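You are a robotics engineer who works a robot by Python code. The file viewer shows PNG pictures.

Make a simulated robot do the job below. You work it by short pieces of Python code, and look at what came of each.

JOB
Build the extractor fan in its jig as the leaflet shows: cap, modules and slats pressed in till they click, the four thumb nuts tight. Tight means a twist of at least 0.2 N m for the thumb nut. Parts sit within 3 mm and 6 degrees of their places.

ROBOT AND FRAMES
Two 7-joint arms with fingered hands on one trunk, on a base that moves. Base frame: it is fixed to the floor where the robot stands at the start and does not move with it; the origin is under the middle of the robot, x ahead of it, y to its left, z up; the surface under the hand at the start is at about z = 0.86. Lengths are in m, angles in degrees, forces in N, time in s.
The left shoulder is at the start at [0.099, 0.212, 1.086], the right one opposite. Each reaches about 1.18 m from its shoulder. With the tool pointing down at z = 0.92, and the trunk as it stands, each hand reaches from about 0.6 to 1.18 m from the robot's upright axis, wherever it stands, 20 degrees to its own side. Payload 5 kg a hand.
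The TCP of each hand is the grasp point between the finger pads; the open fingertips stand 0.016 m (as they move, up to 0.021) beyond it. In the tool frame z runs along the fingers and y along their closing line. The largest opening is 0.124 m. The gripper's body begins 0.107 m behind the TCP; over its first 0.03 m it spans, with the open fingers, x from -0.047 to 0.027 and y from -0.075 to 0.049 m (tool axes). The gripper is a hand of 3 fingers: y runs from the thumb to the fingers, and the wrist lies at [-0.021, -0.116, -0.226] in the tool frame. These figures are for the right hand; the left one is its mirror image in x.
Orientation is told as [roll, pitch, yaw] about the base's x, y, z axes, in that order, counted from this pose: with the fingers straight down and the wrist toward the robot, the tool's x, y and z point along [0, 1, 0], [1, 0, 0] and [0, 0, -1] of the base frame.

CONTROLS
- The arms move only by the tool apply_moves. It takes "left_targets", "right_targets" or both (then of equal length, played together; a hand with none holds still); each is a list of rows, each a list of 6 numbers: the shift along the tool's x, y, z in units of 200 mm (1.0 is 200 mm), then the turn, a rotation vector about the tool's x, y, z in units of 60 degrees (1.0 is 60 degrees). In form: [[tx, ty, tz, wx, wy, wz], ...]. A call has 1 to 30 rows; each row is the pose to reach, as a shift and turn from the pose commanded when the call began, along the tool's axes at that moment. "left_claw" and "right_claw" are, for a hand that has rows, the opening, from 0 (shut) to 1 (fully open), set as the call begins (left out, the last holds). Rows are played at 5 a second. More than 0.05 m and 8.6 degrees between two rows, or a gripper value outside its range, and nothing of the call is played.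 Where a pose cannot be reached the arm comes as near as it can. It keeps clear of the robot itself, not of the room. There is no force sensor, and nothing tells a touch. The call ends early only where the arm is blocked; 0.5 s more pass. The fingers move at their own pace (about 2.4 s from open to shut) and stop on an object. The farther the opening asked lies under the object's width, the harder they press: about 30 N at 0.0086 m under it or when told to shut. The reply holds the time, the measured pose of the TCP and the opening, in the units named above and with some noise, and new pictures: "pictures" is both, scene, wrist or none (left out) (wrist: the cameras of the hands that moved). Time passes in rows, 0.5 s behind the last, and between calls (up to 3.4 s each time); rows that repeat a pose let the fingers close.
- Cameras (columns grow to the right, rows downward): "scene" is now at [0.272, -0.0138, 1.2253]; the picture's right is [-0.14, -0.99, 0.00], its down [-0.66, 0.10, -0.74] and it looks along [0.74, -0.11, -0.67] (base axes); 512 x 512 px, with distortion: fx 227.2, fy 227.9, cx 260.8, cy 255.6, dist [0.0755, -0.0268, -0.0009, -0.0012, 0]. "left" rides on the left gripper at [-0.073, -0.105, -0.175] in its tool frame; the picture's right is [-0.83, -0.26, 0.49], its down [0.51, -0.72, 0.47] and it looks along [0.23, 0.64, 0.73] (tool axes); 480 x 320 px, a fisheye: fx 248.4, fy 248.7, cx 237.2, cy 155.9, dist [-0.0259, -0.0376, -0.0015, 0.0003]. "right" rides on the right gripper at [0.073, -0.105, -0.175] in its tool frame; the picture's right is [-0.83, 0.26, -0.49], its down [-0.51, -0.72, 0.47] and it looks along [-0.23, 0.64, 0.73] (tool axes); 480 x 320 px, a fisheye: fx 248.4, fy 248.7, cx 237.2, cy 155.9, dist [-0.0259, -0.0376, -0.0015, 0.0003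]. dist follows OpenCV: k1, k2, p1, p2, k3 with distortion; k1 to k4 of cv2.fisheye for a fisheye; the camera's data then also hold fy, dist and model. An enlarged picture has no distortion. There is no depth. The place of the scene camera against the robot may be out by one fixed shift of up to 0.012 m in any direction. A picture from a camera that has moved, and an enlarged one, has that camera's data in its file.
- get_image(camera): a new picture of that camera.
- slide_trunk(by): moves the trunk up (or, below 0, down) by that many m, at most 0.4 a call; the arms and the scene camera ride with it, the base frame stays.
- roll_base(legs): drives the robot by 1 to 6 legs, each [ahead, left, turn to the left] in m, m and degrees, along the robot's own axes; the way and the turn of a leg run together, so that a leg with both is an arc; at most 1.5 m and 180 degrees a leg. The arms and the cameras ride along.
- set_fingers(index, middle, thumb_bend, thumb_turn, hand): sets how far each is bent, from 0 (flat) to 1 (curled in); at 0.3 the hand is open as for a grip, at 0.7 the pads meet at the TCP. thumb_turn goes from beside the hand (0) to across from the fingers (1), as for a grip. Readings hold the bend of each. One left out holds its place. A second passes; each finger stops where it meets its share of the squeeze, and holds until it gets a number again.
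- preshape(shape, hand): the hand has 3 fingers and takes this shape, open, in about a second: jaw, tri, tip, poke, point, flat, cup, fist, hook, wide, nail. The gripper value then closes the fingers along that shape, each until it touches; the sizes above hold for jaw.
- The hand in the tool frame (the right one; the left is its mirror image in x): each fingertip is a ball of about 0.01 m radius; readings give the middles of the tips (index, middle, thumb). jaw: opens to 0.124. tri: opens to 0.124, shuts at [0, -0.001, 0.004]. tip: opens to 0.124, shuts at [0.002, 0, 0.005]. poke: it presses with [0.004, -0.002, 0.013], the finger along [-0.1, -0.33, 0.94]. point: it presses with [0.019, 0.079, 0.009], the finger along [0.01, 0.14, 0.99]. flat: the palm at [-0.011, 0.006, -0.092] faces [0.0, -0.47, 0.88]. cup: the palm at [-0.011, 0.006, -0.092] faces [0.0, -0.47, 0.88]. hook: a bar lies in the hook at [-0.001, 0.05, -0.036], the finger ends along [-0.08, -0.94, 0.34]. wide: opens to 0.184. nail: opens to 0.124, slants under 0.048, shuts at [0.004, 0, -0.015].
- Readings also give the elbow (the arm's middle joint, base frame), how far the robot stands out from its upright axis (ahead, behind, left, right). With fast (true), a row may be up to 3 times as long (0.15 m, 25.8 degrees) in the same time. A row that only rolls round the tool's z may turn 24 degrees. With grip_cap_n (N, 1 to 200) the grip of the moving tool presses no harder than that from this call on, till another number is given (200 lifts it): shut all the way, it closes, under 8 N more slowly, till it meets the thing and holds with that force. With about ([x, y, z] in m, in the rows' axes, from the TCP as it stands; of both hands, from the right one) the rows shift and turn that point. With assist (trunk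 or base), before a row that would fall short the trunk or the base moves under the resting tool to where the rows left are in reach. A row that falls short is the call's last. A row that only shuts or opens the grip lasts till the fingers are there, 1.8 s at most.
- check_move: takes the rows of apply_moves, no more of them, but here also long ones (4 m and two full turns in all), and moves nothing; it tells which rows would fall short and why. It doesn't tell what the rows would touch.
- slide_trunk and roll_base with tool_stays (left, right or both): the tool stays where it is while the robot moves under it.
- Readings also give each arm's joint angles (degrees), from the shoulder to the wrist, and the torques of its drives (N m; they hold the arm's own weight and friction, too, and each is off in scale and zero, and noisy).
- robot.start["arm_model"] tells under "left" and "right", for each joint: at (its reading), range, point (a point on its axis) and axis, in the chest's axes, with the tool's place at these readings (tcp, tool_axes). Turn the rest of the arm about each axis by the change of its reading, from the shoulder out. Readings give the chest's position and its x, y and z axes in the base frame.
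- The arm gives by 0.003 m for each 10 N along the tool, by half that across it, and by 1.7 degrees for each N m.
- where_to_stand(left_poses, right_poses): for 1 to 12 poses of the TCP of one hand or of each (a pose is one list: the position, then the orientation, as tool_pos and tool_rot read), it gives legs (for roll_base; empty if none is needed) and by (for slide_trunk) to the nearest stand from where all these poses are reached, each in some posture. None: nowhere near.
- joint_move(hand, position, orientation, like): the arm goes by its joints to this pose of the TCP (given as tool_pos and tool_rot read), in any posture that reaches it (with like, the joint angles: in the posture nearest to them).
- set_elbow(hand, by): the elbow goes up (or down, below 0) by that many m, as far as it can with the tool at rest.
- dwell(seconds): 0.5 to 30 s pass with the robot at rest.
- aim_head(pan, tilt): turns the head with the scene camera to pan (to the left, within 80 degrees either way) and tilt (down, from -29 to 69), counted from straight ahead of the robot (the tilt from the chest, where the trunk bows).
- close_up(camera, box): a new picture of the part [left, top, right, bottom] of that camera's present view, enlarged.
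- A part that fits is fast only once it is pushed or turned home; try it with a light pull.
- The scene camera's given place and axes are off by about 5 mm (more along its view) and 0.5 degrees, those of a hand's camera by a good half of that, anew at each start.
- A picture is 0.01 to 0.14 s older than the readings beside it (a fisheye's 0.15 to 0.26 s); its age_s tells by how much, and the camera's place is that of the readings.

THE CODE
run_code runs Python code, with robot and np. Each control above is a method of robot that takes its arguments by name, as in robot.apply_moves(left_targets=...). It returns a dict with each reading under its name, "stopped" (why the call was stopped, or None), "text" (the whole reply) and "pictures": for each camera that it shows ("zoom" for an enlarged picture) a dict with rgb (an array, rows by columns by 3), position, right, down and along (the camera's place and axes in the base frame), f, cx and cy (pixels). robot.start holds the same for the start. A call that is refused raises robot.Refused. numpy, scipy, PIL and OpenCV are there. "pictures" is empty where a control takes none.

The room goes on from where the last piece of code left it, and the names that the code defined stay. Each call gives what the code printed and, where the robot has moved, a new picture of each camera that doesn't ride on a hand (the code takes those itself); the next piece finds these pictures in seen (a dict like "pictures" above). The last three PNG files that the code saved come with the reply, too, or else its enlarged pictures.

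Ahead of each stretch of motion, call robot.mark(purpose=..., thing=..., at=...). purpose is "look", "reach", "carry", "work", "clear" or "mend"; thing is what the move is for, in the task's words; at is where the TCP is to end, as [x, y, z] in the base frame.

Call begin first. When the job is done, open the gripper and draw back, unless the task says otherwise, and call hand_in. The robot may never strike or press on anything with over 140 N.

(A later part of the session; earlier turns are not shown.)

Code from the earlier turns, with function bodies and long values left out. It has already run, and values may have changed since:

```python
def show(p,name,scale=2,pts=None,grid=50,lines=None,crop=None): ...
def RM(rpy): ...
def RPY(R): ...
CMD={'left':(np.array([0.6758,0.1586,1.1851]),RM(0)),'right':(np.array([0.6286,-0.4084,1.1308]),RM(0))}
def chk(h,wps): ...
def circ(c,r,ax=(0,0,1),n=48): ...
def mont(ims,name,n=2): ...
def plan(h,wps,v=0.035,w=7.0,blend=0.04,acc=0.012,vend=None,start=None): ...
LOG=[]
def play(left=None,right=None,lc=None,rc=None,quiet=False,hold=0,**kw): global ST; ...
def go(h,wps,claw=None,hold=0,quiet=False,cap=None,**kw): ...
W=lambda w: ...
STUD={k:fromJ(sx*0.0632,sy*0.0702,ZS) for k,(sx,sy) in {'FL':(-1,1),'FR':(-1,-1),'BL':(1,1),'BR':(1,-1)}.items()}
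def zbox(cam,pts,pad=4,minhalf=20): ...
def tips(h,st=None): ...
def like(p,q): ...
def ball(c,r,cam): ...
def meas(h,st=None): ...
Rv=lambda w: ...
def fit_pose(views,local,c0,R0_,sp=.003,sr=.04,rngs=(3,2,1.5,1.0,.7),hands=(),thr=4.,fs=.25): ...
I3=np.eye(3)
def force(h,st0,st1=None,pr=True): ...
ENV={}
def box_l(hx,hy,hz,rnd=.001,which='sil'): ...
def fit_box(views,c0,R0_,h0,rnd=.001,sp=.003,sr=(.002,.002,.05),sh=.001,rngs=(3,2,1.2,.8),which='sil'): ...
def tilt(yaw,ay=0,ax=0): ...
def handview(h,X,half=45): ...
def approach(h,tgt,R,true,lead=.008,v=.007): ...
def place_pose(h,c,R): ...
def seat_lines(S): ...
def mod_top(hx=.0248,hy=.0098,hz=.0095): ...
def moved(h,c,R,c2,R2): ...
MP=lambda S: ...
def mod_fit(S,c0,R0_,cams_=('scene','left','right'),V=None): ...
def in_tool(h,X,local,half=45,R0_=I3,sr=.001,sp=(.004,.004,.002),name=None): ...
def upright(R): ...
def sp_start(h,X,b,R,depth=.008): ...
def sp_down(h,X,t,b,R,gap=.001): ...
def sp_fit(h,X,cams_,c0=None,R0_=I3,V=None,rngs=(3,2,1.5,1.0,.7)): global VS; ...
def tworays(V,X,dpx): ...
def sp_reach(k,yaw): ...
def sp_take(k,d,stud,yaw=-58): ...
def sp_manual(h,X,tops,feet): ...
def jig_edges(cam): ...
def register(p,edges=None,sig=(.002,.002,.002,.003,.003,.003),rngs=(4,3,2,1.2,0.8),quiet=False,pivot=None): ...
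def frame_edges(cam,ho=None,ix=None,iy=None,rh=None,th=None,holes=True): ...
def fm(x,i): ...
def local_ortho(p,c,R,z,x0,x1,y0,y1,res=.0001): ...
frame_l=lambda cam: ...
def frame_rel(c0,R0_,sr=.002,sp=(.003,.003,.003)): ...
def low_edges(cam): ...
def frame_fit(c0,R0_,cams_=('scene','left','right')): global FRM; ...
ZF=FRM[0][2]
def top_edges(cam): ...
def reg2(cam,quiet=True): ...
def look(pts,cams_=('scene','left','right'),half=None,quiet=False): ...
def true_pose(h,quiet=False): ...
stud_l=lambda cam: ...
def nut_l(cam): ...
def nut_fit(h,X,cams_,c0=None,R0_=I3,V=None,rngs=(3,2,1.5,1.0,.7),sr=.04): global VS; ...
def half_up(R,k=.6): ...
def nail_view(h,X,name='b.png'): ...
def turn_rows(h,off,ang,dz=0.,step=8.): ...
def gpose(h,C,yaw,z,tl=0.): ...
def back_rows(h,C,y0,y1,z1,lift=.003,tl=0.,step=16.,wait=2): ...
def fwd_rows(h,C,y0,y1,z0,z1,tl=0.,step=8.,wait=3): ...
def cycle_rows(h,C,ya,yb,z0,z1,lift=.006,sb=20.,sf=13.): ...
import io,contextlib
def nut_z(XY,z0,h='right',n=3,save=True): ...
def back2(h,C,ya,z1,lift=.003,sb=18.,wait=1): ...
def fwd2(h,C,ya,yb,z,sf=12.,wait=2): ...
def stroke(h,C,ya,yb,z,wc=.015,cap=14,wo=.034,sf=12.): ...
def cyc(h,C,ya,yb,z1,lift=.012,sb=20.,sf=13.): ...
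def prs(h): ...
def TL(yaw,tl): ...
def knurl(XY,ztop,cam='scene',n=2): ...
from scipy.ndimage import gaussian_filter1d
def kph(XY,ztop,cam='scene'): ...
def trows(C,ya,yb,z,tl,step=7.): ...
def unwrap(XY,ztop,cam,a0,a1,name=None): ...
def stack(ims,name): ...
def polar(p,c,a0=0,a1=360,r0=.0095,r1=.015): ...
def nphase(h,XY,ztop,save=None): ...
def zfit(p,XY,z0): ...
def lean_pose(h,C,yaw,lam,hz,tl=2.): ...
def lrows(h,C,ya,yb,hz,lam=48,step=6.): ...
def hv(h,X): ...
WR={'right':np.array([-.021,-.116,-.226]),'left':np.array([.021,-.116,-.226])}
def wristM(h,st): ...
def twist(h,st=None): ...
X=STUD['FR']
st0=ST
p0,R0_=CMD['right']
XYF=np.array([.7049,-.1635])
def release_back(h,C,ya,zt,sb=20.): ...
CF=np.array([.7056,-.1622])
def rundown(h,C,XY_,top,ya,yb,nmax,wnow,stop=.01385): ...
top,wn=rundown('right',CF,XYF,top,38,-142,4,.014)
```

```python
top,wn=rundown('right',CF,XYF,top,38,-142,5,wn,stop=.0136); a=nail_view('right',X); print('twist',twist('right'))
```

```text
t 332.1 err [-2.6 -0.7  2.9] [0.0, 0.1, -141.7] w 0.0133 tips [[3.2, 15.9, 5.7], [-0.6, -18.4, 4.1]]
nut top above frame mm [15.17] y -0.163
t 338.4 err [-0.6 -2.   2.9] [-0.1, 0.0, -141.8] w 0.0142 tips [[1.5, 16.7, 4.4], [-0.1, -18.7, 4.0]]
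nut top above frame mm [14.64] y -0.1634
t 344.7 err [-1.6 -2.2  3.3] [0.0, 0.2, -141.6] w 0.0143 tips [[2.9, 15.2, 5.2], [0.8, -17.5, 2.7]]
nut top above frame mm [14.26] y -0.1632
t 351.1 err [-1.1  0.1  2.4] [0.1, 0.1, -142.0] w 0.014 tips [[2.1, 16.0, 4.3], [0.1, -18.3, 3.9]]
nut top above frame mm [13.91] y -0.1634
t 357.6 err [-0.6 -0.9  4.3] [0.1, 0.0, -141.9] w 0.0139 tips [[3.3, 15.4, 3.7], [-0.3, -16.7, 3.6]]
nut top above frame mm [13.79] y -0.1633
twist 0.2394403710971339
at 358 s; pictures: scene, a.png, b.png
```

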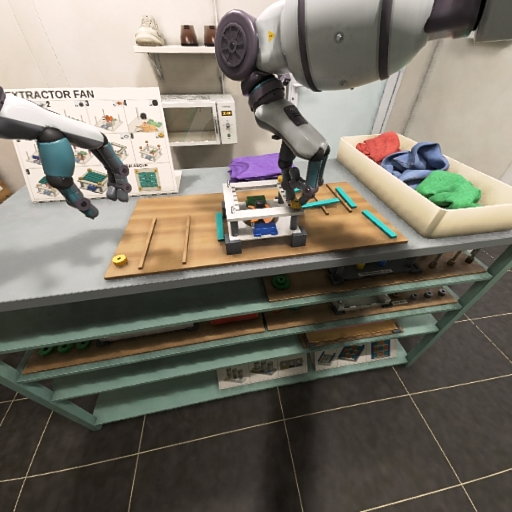

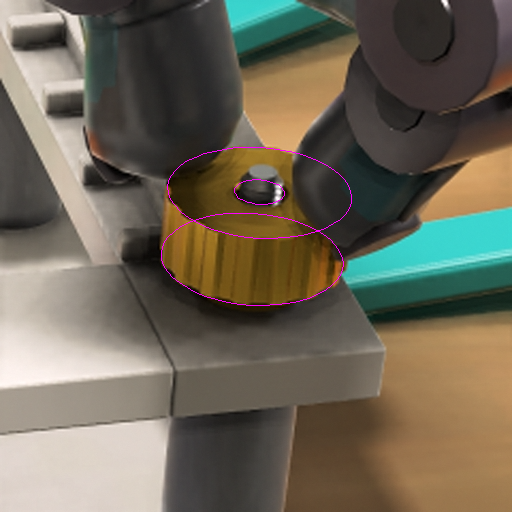

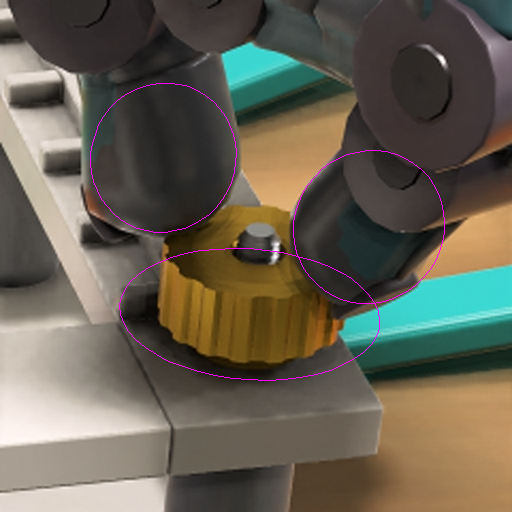

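```python
TOP={'BR':ZF+.01365,'FR':ZF+.0137}; NXY={'BR':np.array([.833,-.1603]),'FR':np.array([.7049,-.1634])}
ENV['nutFR']=('c',np.r_[NXY['FR'],ZF+.0137],.0127,.0137)
MF={'right':np.array([0,.0715,.0045]),'left':np.array([0,.0715,.0045])}
def two_pose(h,C,yaw,z,tl=4.):
    """midpoint of the index and middle tip balls at (C,z)"""
    R=TL(yaw,tl); return np.r_[C[0],C[1],z]-R@MF[h],R
pa,Ra=two_pose('right',CF,36,TOP['FR']+.024)
print(pa,chk('right',[(np.r_[CF,1.0],-135),(pa,Ra)]+[two_pose('right',CF,y,TOP['FR']-.02) for y in (36,0,-30,-60,-90)]))
p0,R0_=CMD['right']
robot.mark(purpose='reach',thing='thumb nut (front right)',at=list(two_pose('right',CF,36,TOP['FR']+.009)[0]))
pc=np.r_[CF,1.002]; rows=[(p0+[0,0,.008],R0_),(pc,RM(-137))]+[(pc,RM(y)) for y in (-122,-102,-82,-62,-42,-24,-10)]
rows+=plan('right',[(pa,Ra)],w=8.,start=rows[-1],acc=.02); print(len(rows))
r=play(right=rows,quiet=True); prs('right')
ST=robot.preshape(shape='tri',hand='right'); LOG.append(({'right':CMD['right']},{k:v for k,v in ST.items() if k!='pictures'}))
print(ST['right_tool_pos'],ST['right_tool_rot'],ST['right_fingertips'],ST['right_width'],ST['clock'])
X=STUD['FR']
def two_view(h,X,name='b.png'):
    q=reg2('scene'); a=like(zbox('scene',[X+[0,0,-.002]],minhalf=15),q); q2=reg2(h); b=like(zbox(h,[X-[0,0,.004]],minhalf=35),q2)
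    print('reg scene',(q['reg'][:3]*1000).round(1),h,(q2['reg'][:3]*1000).round(1),'tips rel. nut',((tips(h)[:2]-[X[0],X[1],ZF+.0137])*1000).round(1).tolist())
    mont([show(a,None,1,lines=[ball(t,.0087,a['position']) for t in tips(h)[:2]],grid=0),show(b,None,1,lines=[circ([X[0],X[1],ZF+.0137],.0126)],grid=0)],name,n=2)
two_view('right',X)
```

```text
[ 0.6482 -0.2039  1.0117] every row is in reach
right fingertips at the last pose, as now bent (base frame): [[0.708, -0.107, 0.963], [0.693, -0.092, 1.024], [0.705, -0.075, 0.965]]
16
t 361.3 err [-1.9 -0.4  1.4] [-0.3, 3.7, 36.1] w 0.013 tips [[2.1, 17.3, 6.2], [-0.2, -17.6, 4.0]]
[0.6466, -0.2044, 1.0127] [-0.2, 3.9, 36.1] [[0.0107, 0.0692, 0.0057], [-0.0127, 0.0669, 0.0054], [-0.0008, -0.0699, 0.0032]] 0.1167 362.2
reg scene [-0.4 -0.2  1. ] right [-0.3 -0.2 -1.7] tips rel. nut [[-9.3, 7.9, 24.0], [2.6, -12.3, 24.6]]
at 365 s; pictures: scene, b.png
```

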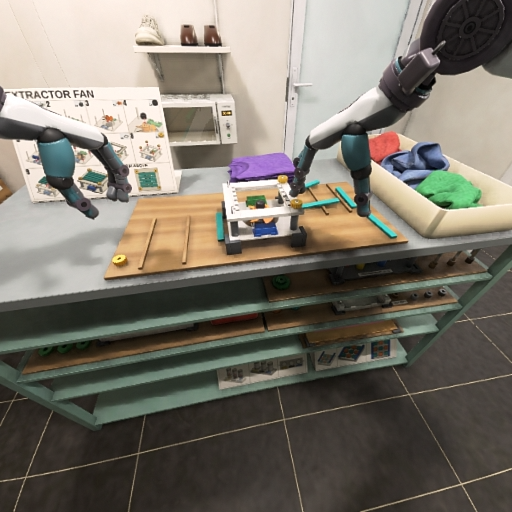

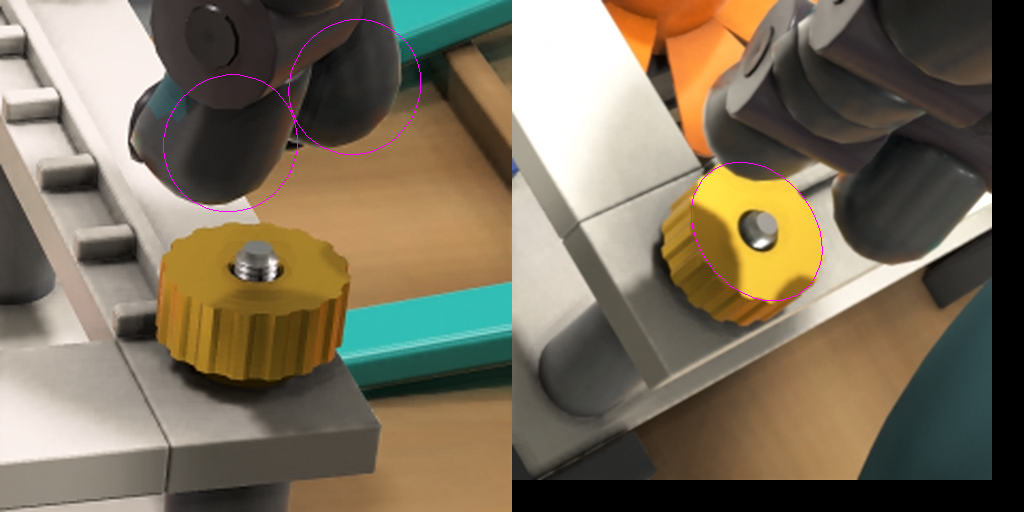

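```python
robot.mark(purpose='work',thing='thumb nut (front right): tighten',at=list(two_pose('right',CF,-4,TOP['FR']+.005)[0]))
stF=ST; print('twist free',twist('right'))
def twist2(h,st=None):
    st=st or ST; A,tq=wristM(h,st); pos,R=meas(h,st); M=np.linalg.solve(A.T,tq)
    r_=R@(np.array(st[h+'_fingertips'])[:2].mean(0)-WR[h])+[0,0,-.006]; rh=r_/np.linalg.norm(r_); return M@rh/abs(rh[2])
print('twist2 free',twist2('right'))
r=go('right',[two_pose('right',CF,36,TOP['FR']+.002)],v=.008); force('right',stF); print('twist2',twist2('right'))
two_view('right',X)
```

```text
twist free 0.17173389198127179
twist2 free 0.26590353697911856
right pos [ 0.6482 -0.2035  0.9961] rot [-0.4, 2.4, 35.8] err mm [0.  0.4 6.4] deg [ 0.6 -1.5 -0.2] w 0.1167 tips [[0.0132, 0.071, 0.004], [-0.0136, 0.0715, 0.0039], [0.0003, -0.0728, 0.0019]]
   q [147.2, 65.9, -96.3, 123.4, -89.4, 64.5, -155.8] tq [18.09, -9.64, 9.3, -2.23, 0.43, 0.2, 0.23]
t 366.6 stopped None chest [0.0806, -0.0004, 1.1023]
force on hand [ 0.5 -1.4 12.6] resid [-0.68 -0.69  0.43 -0.03 -0.04  0.07  0.03]
twist2 0.3213502492311354
reg scene [-0.3 -0.   0.9] right [ 0.5  0.4 -1.5] tips rel. nut [[-7.2, 11.8, 10.8], [8.9, -9.6, 11.1]]
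at 370 s; pictures: scene, b.png
```

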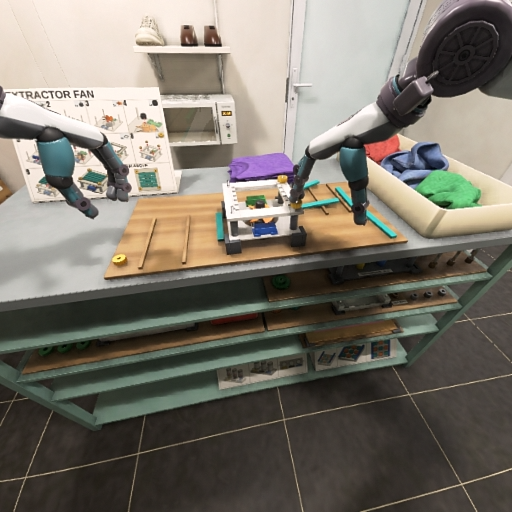

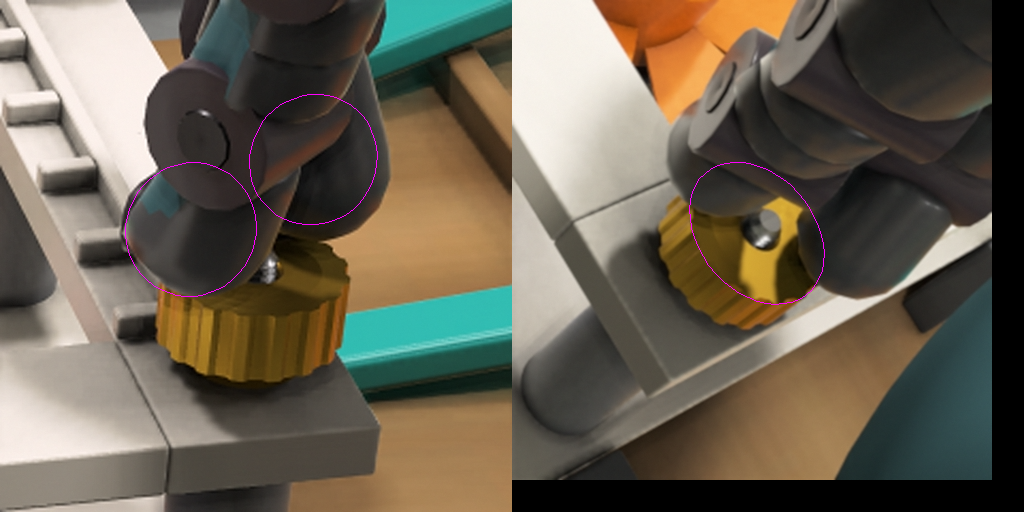

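```python
def sphase(XY_,ztop,da=0,half=38):
    with contextlib.redirect_stdout(io.StringIO()):
        q=look([np.r_[XY_,ztop+.006],np.r_[XY_,ztop-.016]],('scene',),half=9)[0]
        c,R=fit_pose([q],nut_l,np.r_[XY_,ztop],I3,sp=np.array([2e-5,.0007,.0005]),sr=.001,hands=['right','left'],rngs=(2.5,1.5,1.0,.7))
    d=np.array(q['position'])-c; am=np.degrees(np.arctan2(d[1],d[0]))%360+da; f=0; ims=[]
    for zz in (0,-.0103):
        az,rr,im=polar(q,c+[0,0,zz],am-half,am+half,.0100,.0148); g=gaussian_filter1d(gaussian_filter1d(im.astype(float),4,axis=0),1.5,axis=1)
        G=np.linalg.norm(np.gradient(g,axis=0),axis=2); wgt=np.exp(-.5*((rr-.0124)/.0012)**2)[:,None]*G**2
        re=(wgt*rr[:,None]).sum(0)/wgt.sum(0); hp=re-gaussian_filter1d(re,22,mode='reflect'); f1=np.sum(hp*np.hanning(len(hp))*np.exp(16j*np.radians(az)))/np.hanning(len(hp)).sum()*2
        ims.append((np.degrees(np.angle(f1))/16%22.5,abs(f1)*1000)); f+=f1
    ph=np.degrees(np.angle(f))/16%22.5; print('  scene ridge phase %.1f'%ph,np.round(ims,2).tolist(),'top %.2f'%((c[2]-ZF)*1000)); return ph
def rep2(h,st0):
    F=force(h,st0,pr=False); t=np.array(ST[h+'_fingertips'])*1000
    print('t',ST['clock'],'rot',ST[h+'_tool_rot'],'F',F.round(1),'twist2 %.2f'%twist2(h),'tips',t[:2].round(1).tolist(),'tq',ST[h+'_joint torques'][4:])
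sphase(NXY['FR'],TOP['FR'],20)
ZT2=TOP['FR']-.010
r=go('right',[two_pose('right',CF,36,ZT2)],v=.006,quiet=True); rep2('right',stF); sphase(NXY['FR'],TOP['FR'],20)
two_view('right',X)
```

```text
scene ridge phase 21.8 [[20.82, 0.33], [0.42, 0.31]] top 13.73
t 374.1 rot [-0.8, 0.1, 35.8] F [ 1.5 -1.1 29.5] twist2 0.49 tips [[13.2, 71.0, 4.0], [-12.0, 72.0, 3.8]] tq [1.12, 2.44, 0.19]
  scene ridge phase 21.7 [[20.3, 0.25], [0.28, 0.34]] top 13.76
reg scene [-0.3 -0.2  0.8] right [ 0.2 -0.2 -2.6] tips rel. nut [[-7.1, 10.9, 10.4], [8.4, -8.9, 11.0]]
at 379 s; pictures: scene, b.png
```

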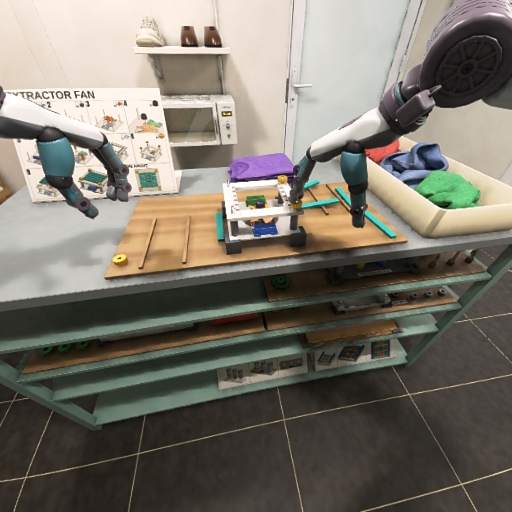

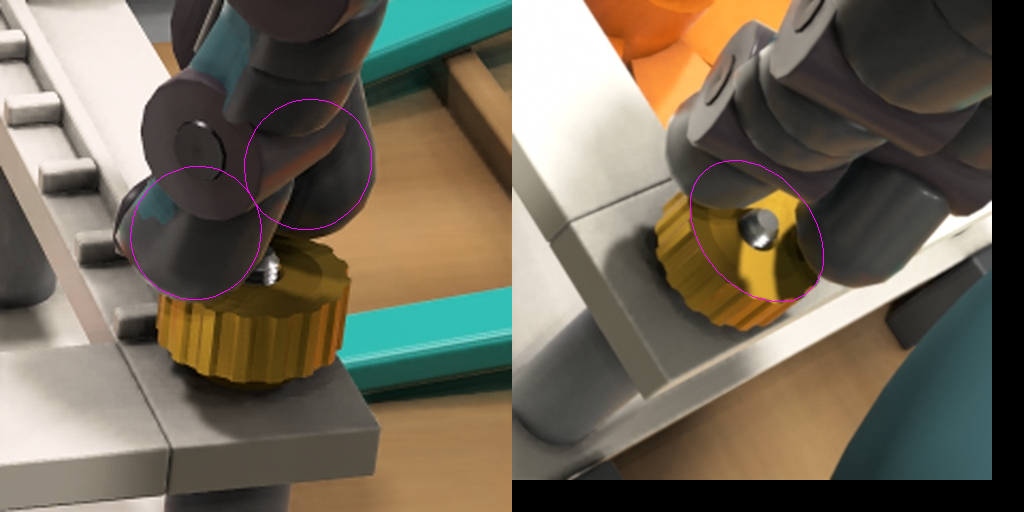

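```python
def two_rows(h,C,ya,yb,z,z1=None,step=6.,tl=4.):
    z1=z if z1 is None else z1
    n=max(2,int(np.ceil(abs(ya-yb)/step))+1); s=np.r_[0,np.cumsum(np.r_[.5,np.ones(n-2),.5])]; s/=s[-1]
    return [two_pose(h,C,ya+(yb-ya)*u,z+(z1-z)*u,tl) for u in s[1:]]
for ya,yb in ((36,22),(22,8)):
    r=play(right=two_rows('right',CF,ya,yb,ZT2),quiet=True); rep2('right',stF); sphase(NXY['FR'],TOP['FR'],10)
two_view('right',X)
```

```text
t 381.9 rot [-0.3, -0.2, 22.1] F [ 0.5  2.3 29.1] twist2 0.27 tips [[13.2, 71.0, 4.0], [-12.5, 73.8, 5.2]] tq [1.62, 2.52, 0.02]
  scene ridge phase 21.3 [[20.85, 0.35], [21.82, 0.34]] top 13.67
t 385.0 rot [0.0, -0.3, 8.6] F [ 4.6  5.5 29.3] twist2 0.48 tips [[13.2, 71.0, 4.0], [-12.3, 73.6, 3.7]] tq [3.24, 2.75, 0.11]
  scene ridge phase 22.2 [[22.0, 0.34], [22.32, 0.34]] top 13.66
reg scene [-0.3 -0.1  0.6] right [ 0.4  0.6 -1.3] tips rel. nut [[-0.3, 16.7, 10.6], [6.1, -8.1, 10.9]]
at 390 s; pictures: scene, b.png
```

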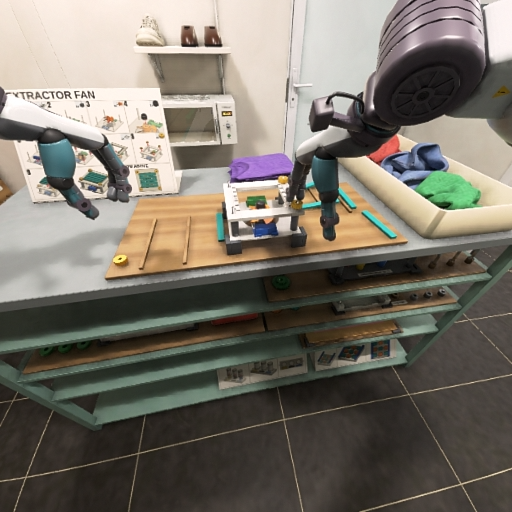

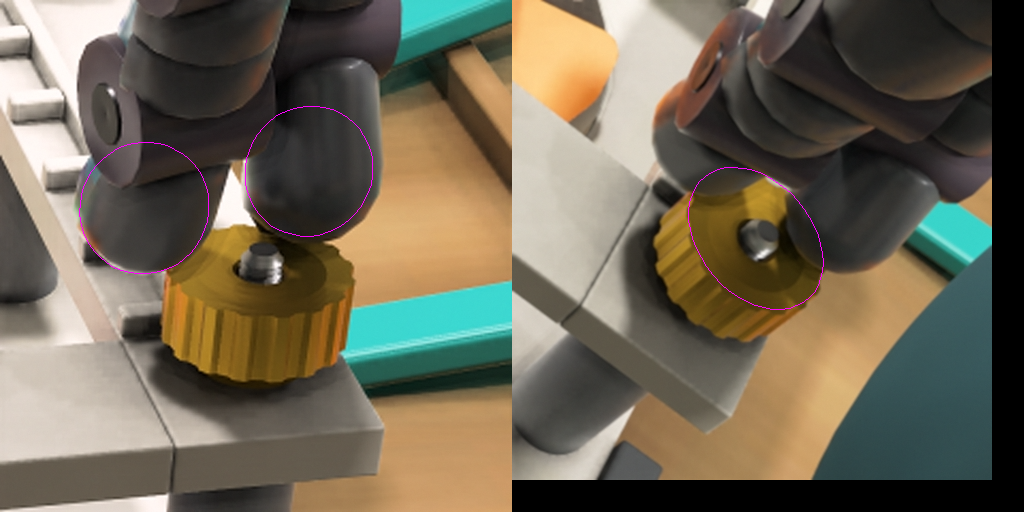

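```python
robot.mark(purpose='mend',thing='thumb nut (front right): set the pads instead of a nail on its rim',at=list(two_pose('right',CF,36,TOP['FR']+.02)[0]))
pa,Ra=two_pose('right',CF,36,TOP['FR']+.020); pa=pa-RM(36)@np.array([0,.022,0])
r=go('right',[two_pose('right',CF,8,TOP['FR']+.018),(pa,Ra)],v=.014,w=8.,blend=0,quiet=True); prs('right')
ST=robot.set_fingers(index=.17,middle=.17,thumb_bend=.17,hand='right'); LOG.append(({'right':CMD['right']},{k:v for k,v in ST.items() if k!='pictures'}))
print(ST['right_tool_pos'],ST['right_tool_rot'],ST['right_fingertips'],ST['right_bend'],ST['clock'])
q=reg2('scene'); a=like(zbox('scene',[tips('right')[0],X],minhalf=18,pad=12),q); show(a,'b.png',2,lines=[ball(t,.0087,a['position']) for t in tips('right')[:2]],grid=0)
```

```text
t 391.5 err [-0.4 -1.9 -1.6] [0.0, 3.9, 36.1] w 0.118 tips [[13.2, 71.0, 4.0], [0.3, -72.8, 1.9]]
[0.6299, -0.2192, 1.0062] [0.1, 4.0, 35.8] [[0.0093, 0.0795, 0.0005], [-0.0154, 0.0957, -0.0012], [-0.0019, -0.0854, -0.0034]] [0.26, 0.19, 0.21, 0.97] 392.9
at 393 s; pictures: scene, b.png
```

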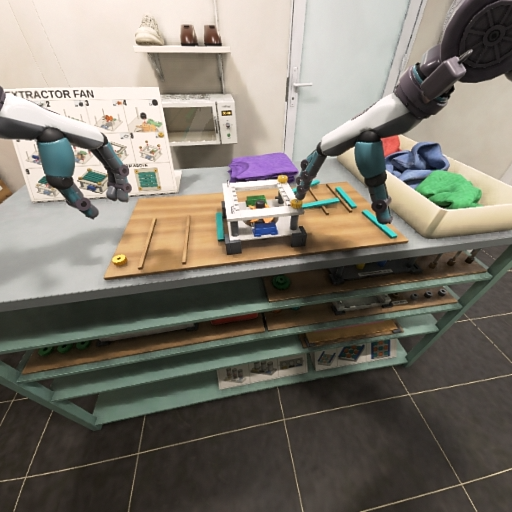

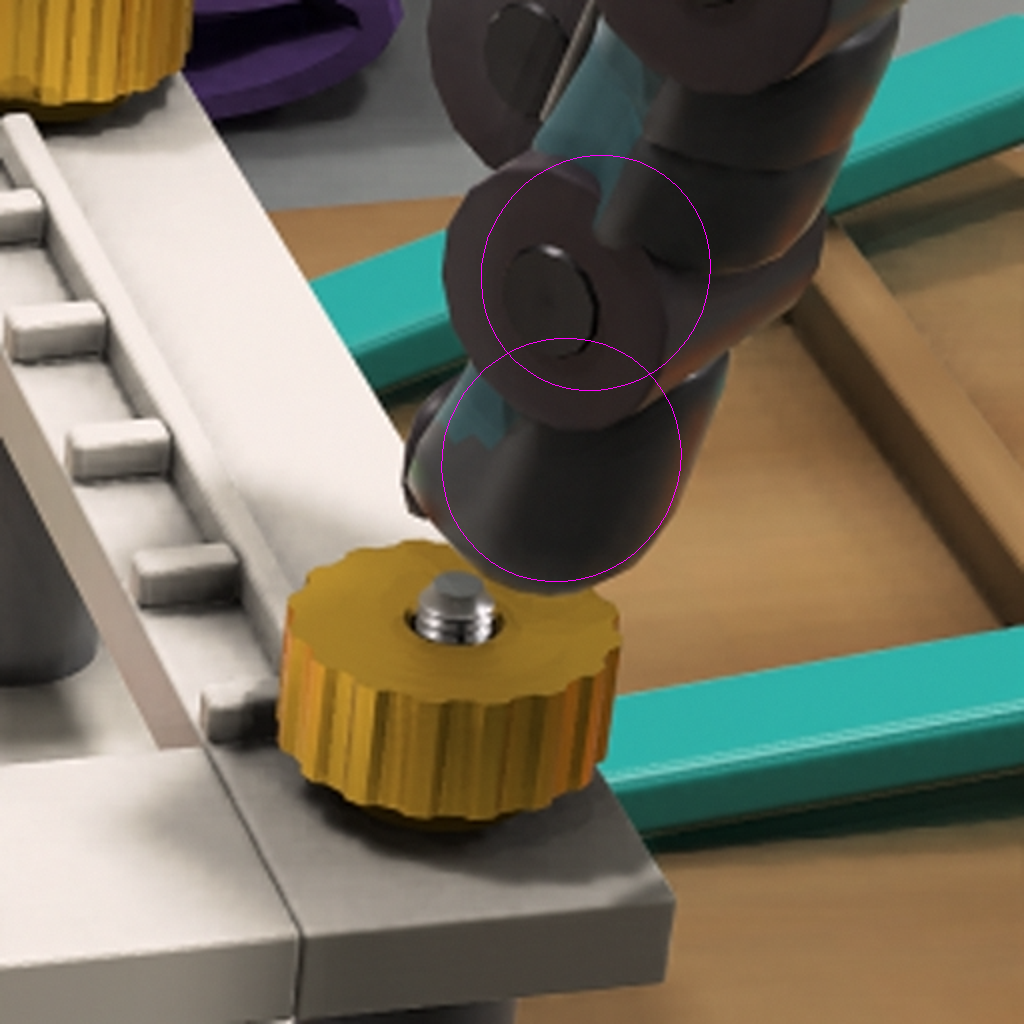

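```python
def logst(h): LOG.append(({h:CMD[h]},{k:v for k,v in ST.items() if k!='pictures'}))
ST=robot.preshape(shape='wide',hand='right'); logst('right')
print(ST['right_tool_pos'],ST['right_tool_rot'],ST['right_fingertips'],ST['right_bend'],ST['right_width'],ST['clock'])
q=reg2('scene'); a=like(zbox('scene',[tips('right')[0],X],minhalf=18,pad=12),q); show(a,'b.png',2,lines=[ball(t,.0087,a['position']) for t in tips('right')[:2]],grid=0)
```

```text
[0.6299, -0.2191, 1.0062] [0.1, 4.0, 35.8] [[0.0085, 0.1014, -0.018], [-0.0154, 0.0995, -0.0163], [0.0002, -0.1023, -0.0184]] [0.15, 0.17, 0.0, 1.0] 0.1743 393.8
at 394 s; pictures: scene, b.png
```

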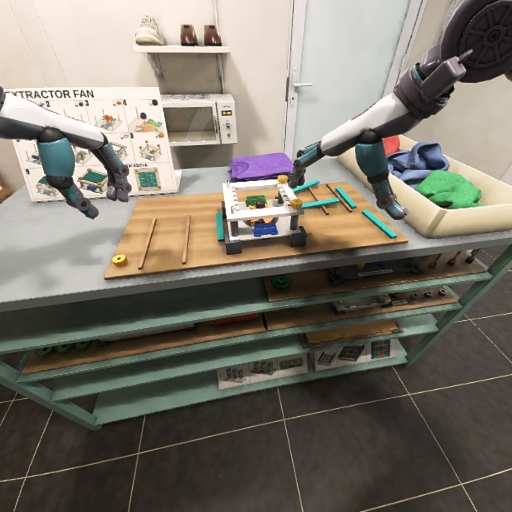

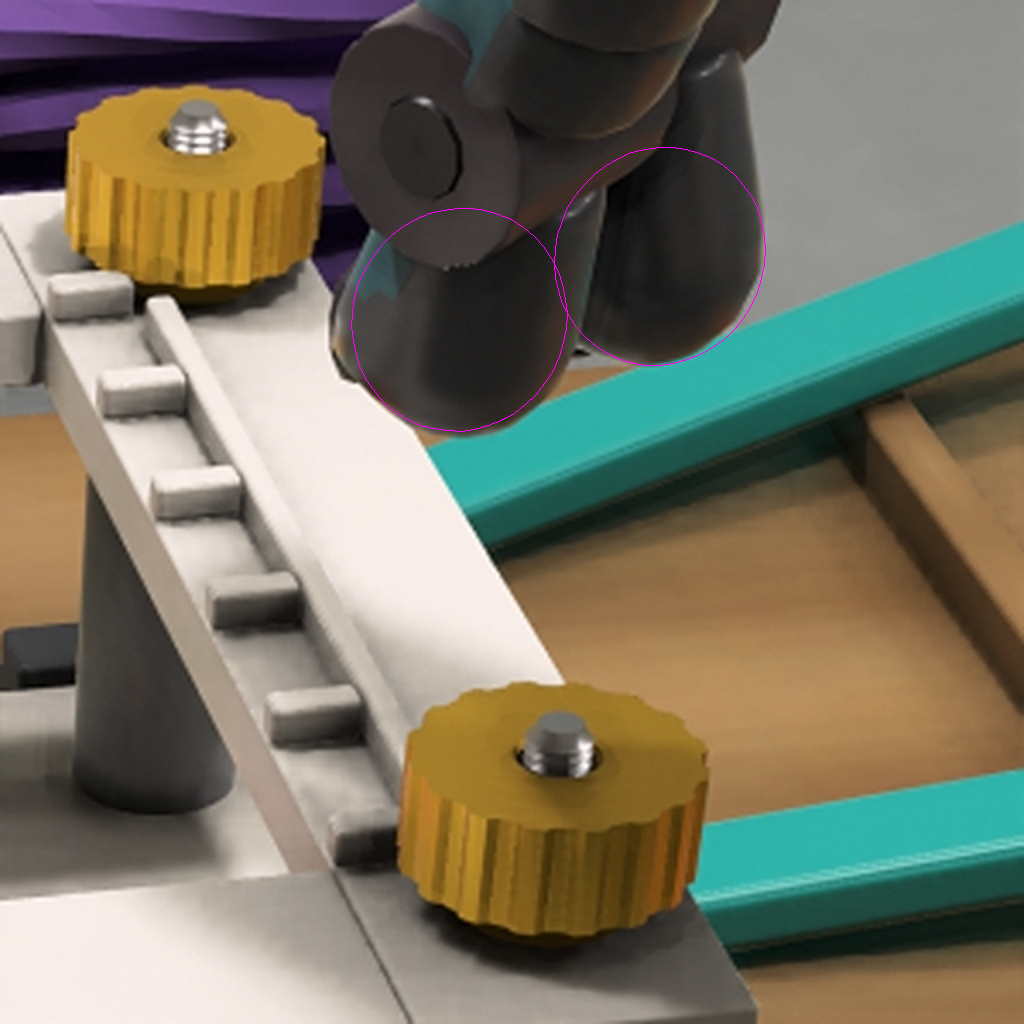

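```python
ST=robot.preshape(shape='flat',hand='right'); logst('right')
print(ST['right_tool_pos'],ST['right_tool_rot'],ST['right_fingertips'],ST['right_bend'],ST['right_width'],ST['clock'])
q=reg2('scene'); a=like(zbox('scene',[tips('right')[0],tips('right')[1],X],minhalf=18,pad=14),q); show(a,'b.png',2,lines=[ball(t,.0087,a['position']) for t in tips('right')[:2]],grid=0)
```

```text
[0.63, -0.219, 1.0062] [0.0, 4.0, 35.8] [[0.0162, 0.1159, -0.0282], [-0.0152, 0.1321, -0.0255], [0.0662, 0.06, -0.0552]] [0.02, 0.0, 0.33, 0.2] 0.119 394.8
at 395 s; pictures: scene, b.png
```

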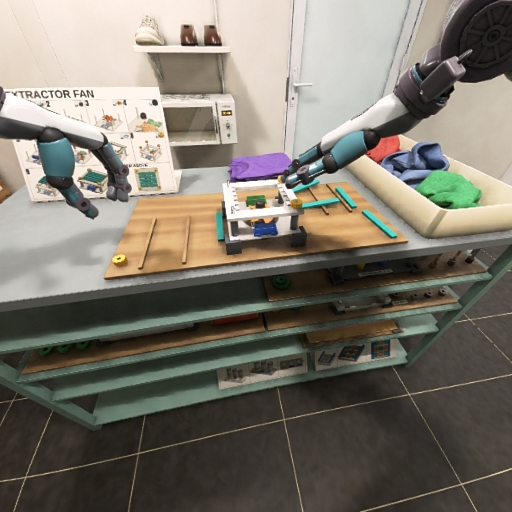

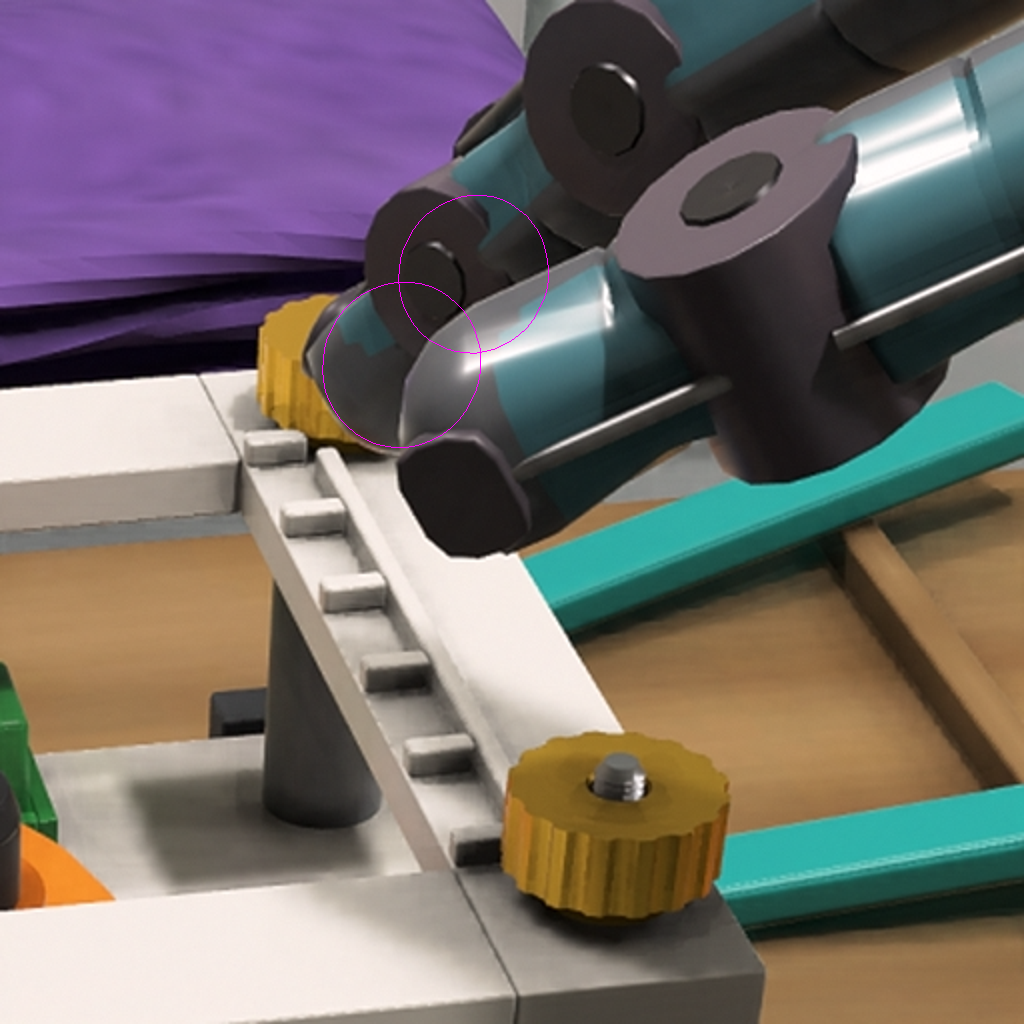

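```python
TLP=-22.
MF['right']=np.array([-.0005,.0715,.0045])
NXY['FL']=STUD['FL'][:2].copy(); NXY['BL']=STUD['BL'][:2].copy(); TOP['FL']=TOP['BL']=ZF+.0137
for k in ('FR','BR','BL','FL'):
    print(k,chk('right',[two_pose('right',NXY[k],y,TOP[k]+dz,TLP) for y,dz in ((30,.03),(30,-.015),(10,-.015),(-10,-.015),(-30,-.015),(-60,-.015))]).split('\n')[0])
p,R=two_pose('right',CF,30,TOP['FR']+.005,TLP-4); print(p,'wrist',p+R@WR['right'],'cam',p+R@np.array([.073,-.105,-.175]))
print(ENV['basket'],ENV['board'])
```

```text
FR right hand would fall short: row 4, 5 (row 4: joint 4 at its end (1 is at the shoulder); short by 0.023 m and 19.0 degrees; another posture of the arm reaches the last pose; with assist the robot looks for a place from which the rows are in reach)
BR every row is in reach
BL right hand would fall short: row 6 (row 6: the arm would meet the other arm; short by 0.014 m and 13.0 degrees; the last pose is in reach with the trunk moved by -0.1 m; with assist the robot looks for a place from which the rows are in reach)
FL every row is in reach
[ 0.648  -0.1949  0.9559] wrist [ 0.4824 -0.3147  1.1082] cam [ 0.4633 -0.2172  1.0672]
('b', array([ 0.9 , -0.72,  0.91]), array([[1., 0., 0.],
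       [0., 1., 0.],
       [0., 0., 1.]]), array([0.3 , 0.22, 0.05])) ('b', array([ 0.81  , -0.087 ,  0.8668]), array([[ 0.9998, -0.022 ,  0.    ],
       [ 0.022 ,  0.9998,  0.    ],
       [ 0.    ,  0.    ,  1.    ]]), array([0.168, 0.348, 0.006]))
at 395 s; pictures: scene
```

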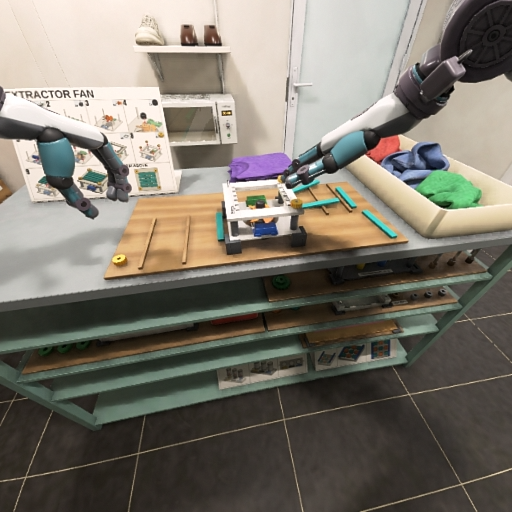

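```python
for k in ('FR','BR'):
    for ys in ((45,55,65,75,90),(30,20,10,5,0,-5)):
        print(k,ys,chk('right',[two_pose('right',NXY[k],y,TOP[k]-.015,TLP) for y in ys]).split('\n')[0][:150])
```

```text
FR (45, 55, 65, 75, 90) right hand would fall short: row 2, 3, 4, 5 (row 2: joint 7 at its end (1 is at the shoulder); short by 0.011 m and 10.0 degrees; another posture of t
FR (30, 20, 10, 5, 0, -5) right hand would fall short: row 4, 5, 6 (row 4: joint 4 at its end (1 is at the shoulder); short by 0.005 m and 4.0 degrees; the last pose is in reac
BR (45, 55, 65, 75, 90) right hand would fall short: row 1, 2, 3, 4, 5 (row 1: joint 7 at its end (1 is at the shoulder); short by 0.031 m and 6.0 degrees; another posture of
BR (30, 20, 10, 5, 0, -5) every row is in reach
at 395 s; pictures: scene
```

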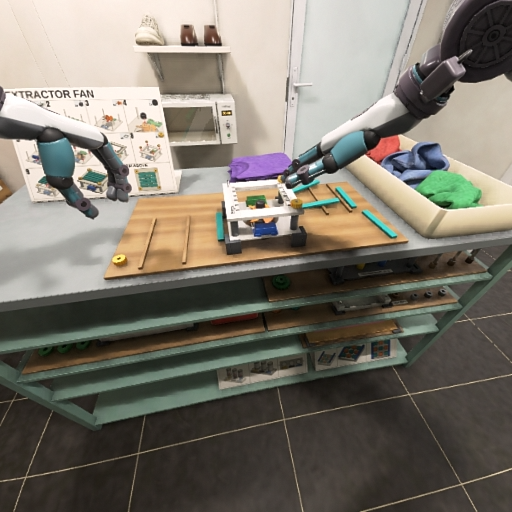

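```python
ST=robot.preshape(shape='tri',hand='right'); logst('right')
ST=robot.set_fingers(thumb_turn=.2,thumb_bend=.3,hand='right'); logst('right')
print(ST['right_fingertips'],ST['right_bend'],ST['clock'])
r=go('right',[two_pose('right',CF,43,TOP['FR']+.017,TLP)],w=7.,hold=1); stF=ST; print('twist2',twist2('right'))
two_view('right',X)
```

```text
[[0.0118, 0.0714, 0.0031], [-0.0127, 0.0724, 0.0046], [0.0199, -0.0738, 0.0007]] [0.3, 0.3, 0.33, 0.91] 397.2
right pos [ 0.6545 -0.2095  0.9738] rot [-0.1, -22.0, 43.2] err mm [-1.  -1.3  1.2] deg [-0.1 -0.1  0.2] w 0.134 tips [[0.0118, 0.0714, 0.0031], [-0.0127, 0.0724, 0.0046], [0.0423, -0.075, -0.0032]]
   q [136.8, 79.1, -94.9, 129.8, -96.1, 34.9, -166.8] tq [18.8, -4.88, 15.24, -1.53, 0.23, -1.53, 0.35]
t 399.1 stopped None chest [0.0824, 0.0009, 1.1029]
twist2 0.5117323132670192
reg scene [-0.2 -0.2  0.9] right [ 1.   1.5 -1.1] tips rel. nut [[-9.6, 8.5, 19.4], [8.3, -8.4, 18.4]]
at 399 s; pictures: scene, b.png
```

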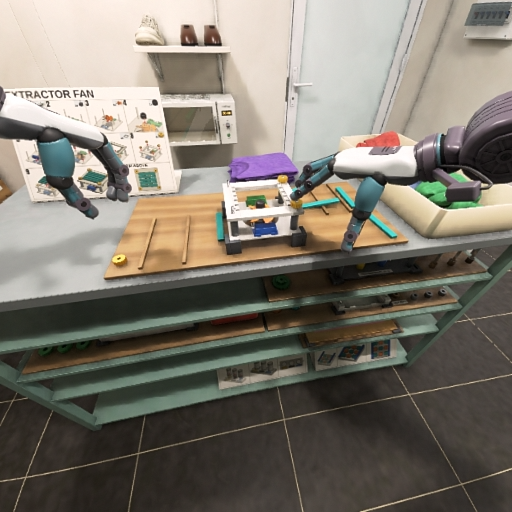

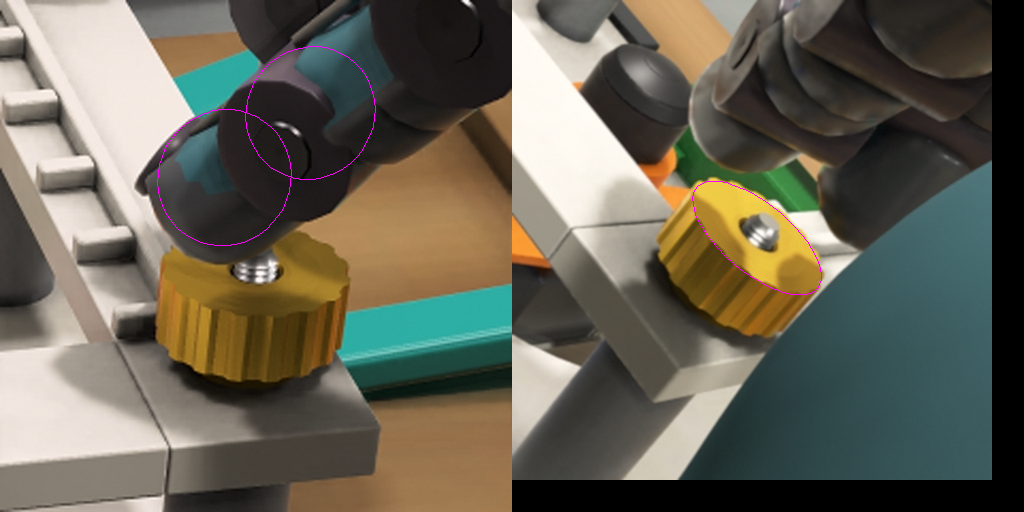

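```python
robot.mark(purpose='work',thing='thumb nut (front right): tighten',at=list(two_pose('right',CF,10,TOP['FR']+.005,TLP)[0]))
r=go('right',[two_pose('right',CF,43,TOP['FR']-.008,TLP)],v=.007,quiet=True); rep2('right',stF); sphase(NXY['FR'],TOP['FR'],10)
two_view('right',X)
```

```text
t 400.4 rot [-0.5, -24.5, 43.1] F [-0.3 -3.1 18.9] twist2 0.76 tips [[11.9, 73.8, 3.1], [-13.0, 74.8, 3.9]] tq [0.48, 1.85, 0.21]
  scene ridge phase 4.9 [[8.4, 0.39], [20.85, 0.34]] top 13.85
reg scene [-0.7 -0.4  1.2] right [ 0.3  1.1 -0.7] tips rel. nut [[-8.8, 8.4, 6.2], [9.0, -9.0, 6.1]]
at 400 s; pictures: scene, b.png
```

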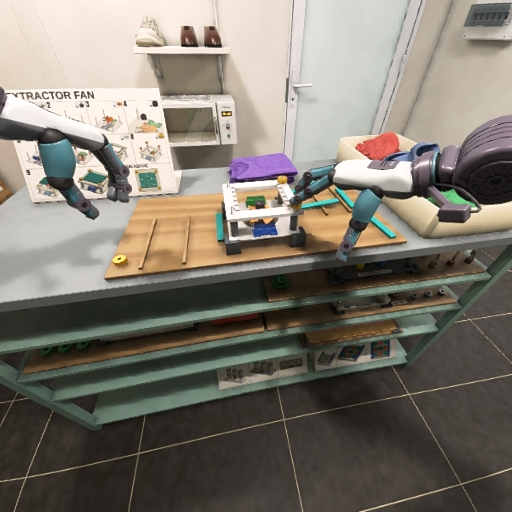

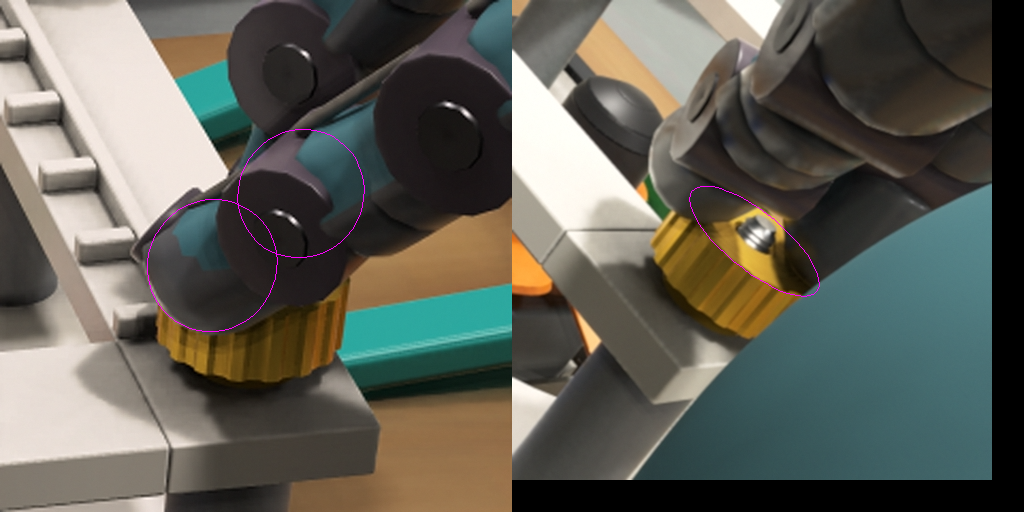

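```python
ZT2=TOP['FR']-.018
r=go('right',[two_pose('right',CF,43,ZT2,TLP)],v=.006,quiet=True); rep2('right',stF); sphase(NXY['FR'],TOP['FR'],10)
for ya,yb in ((43,28),(28,12)):
    r=play(right=two_rows('right',CF,ya,yb,ZT2,tl=TLP,step=5.),quiet=True); rep2('right',stF); sphase(NXY['FR'],TOP['FR'],10); two_view('right',X,'b%d.png'%yb)
```

```text
t 401.3 rot [-0.4, -26.0, 43.2] F [-0.2 -2.2 27.7] twist2 0.61 tips [[12.4, 75.4, 1.6], [-14.3, 78.3, 2.1]] tq [0.38, 3.89, 0.0]
  scene ridge phase 15.6 [[13.23, 0.57], [20.94, 0.35]] top 13.96
t 402.6 rot [-0.5, -24.8, 29.1] F [-2.5  5.2 18.2] twist2 1.04 tips [[15.4, 74.8, 2.3], [-13.4, 85.5, -1.5]] tq [0.85, 2.23, 0.35]
  scene ridge phase 14.3 [[13.93, 0.42], [15.76, 0.1]] top 13.82
reg scene [-0.6 -0.   0.8] right [ 2.   1.5 -0.5] tips rel. nut [[-9.4, 15.9, -0.7], [11.6, -5.3, 7.5]]
t 404.1 rot [-0.5, -24.4, 12.9] F [-2.4  7.6 12.4] twist2 0.87 tips [[16.4, 78.6, 1.1], [-13.5, 88.0, -2.5]] tq [1.19, 1.47, 0.33]
  scene ridge phase 21.1 [[21.43, 0.36], [20.8, 0.32]] top 13.73
reg scene [-0.7  0.   0.8] right [-0.1  0.8 -2.1] tips rel. nut [[-0.6, 19.8, -0.2], [12.9, -7.7, 7.2]]
at 404 s; pictures: scene, b28.png, b12.png
```

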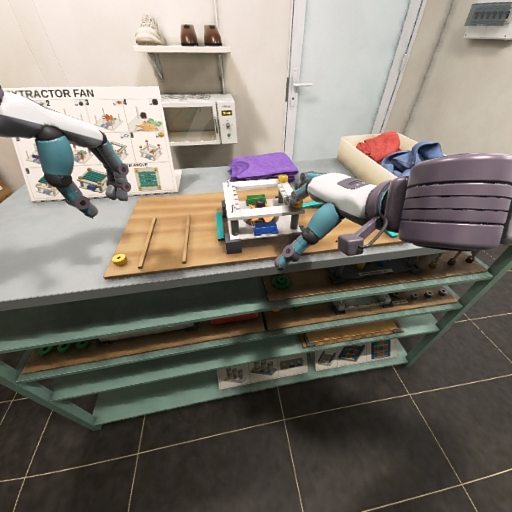

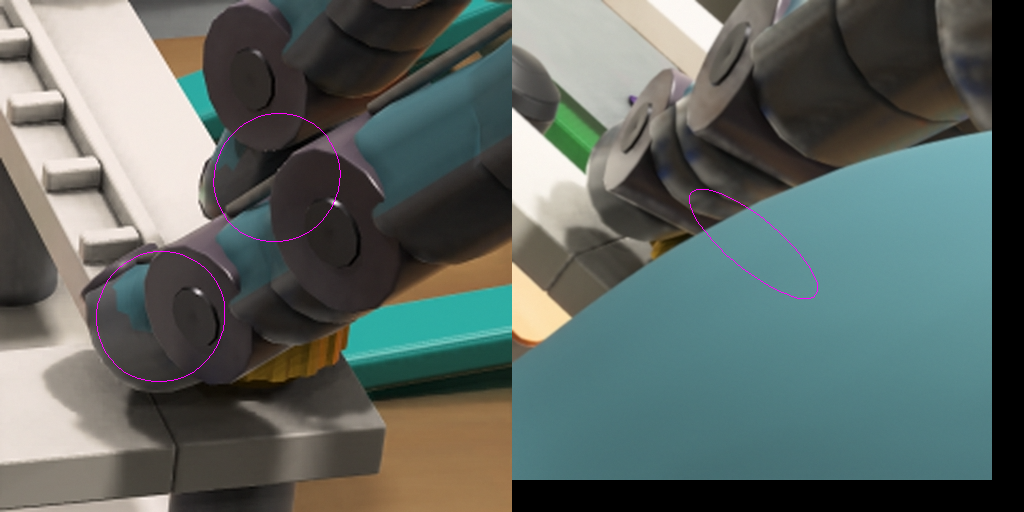

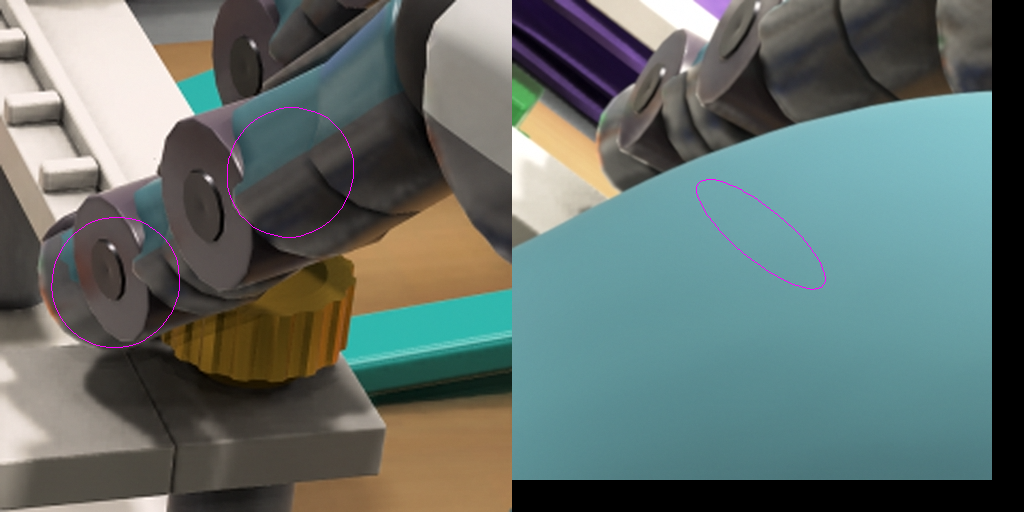

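```python
robot.mark(purpose='mend',thing='thumb nut (front right): lift the slipped fingers and take the poke shape',at=[.696,-.166,1.02])
XN=np.r_[NXY['FR'],TOP['FR']]
pA,RA=two_pose('right',CF,13,TOP['FR']+.030,TLP)
Rq=RM(-90)@Rv(np.radians([0,8,0])); pq=XN+[-.011,-.002,.040]
wp=[(pA,RA,.016),(np.array([.665,-.17,1.022]),TL(-15,-4)),(pq,Rq)]
print(chk('right',[(w[0],w[1]) for w in wp]+[(pq-[0,0,.06],Rq),(pq+[0,.015,-.06],Rq)]).split('\n')[0])
r=go('right',wp,w=8.,blend=.012,cap=200,quiet=True); prs('right')
ST=robot.preshape(shape='poke',hand='right'); logst('right')
print(ST['right_fingertips'],ST['right_bend'],ST['clock'])
sphase(NXY['FR'],TOP['FR'],0)
def poke_view(h,XN,name='b.png',up=.012):
    q=reg2('scene'); a=like(zbox('scene',[XN+[0,0,up]],minhalf=15),q); q2=reg2(h); b=like(zbox(h,[XN+[0,0,up]],minhalf=40),q2)
    print('reg scene',(q['reg'][:3]*1000).round(1),h,(q2['reg'][:3]*1000).round(1),'index ball rel. nut top',((tips(h)[0]-XN)*1000).round(1).tolist())
    mont([show(p,None,1,lines=[ball(tips(h)[0],.0087,p['position']),circ(XN,.0126)],grid=0) for p in (a,b)],name,n=2); return a,b
a,b=poke_view('right',XN,up=.02)
```

```text
every row is in reach
t 408.4 err [-0.2 -3.  -0.3] [8.1, 0.1, -90.0] w 0.1613 tips [[15.7, 71.5, 3.4], [122.8, -50.5, -66.7]]
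[[0.0032, 0.008, 0.0052], [-0.0132, -0.0038, -0.05], [0.0144, -0.0023, -0.0448]] [0.66, 0.9, 1.0, 0.92] 410.0
  scene ridge phase 19.3 [[19.36, 0.35], [19.29, 0.37]] top 13.95
reg scene [-1.2 -0.7  0.9] right [-1.9 -1.7 -0.6] index ball rel. nut top [-7.7, -12.5, 35.2]
at 410 s; pictures: scene, b.png
```

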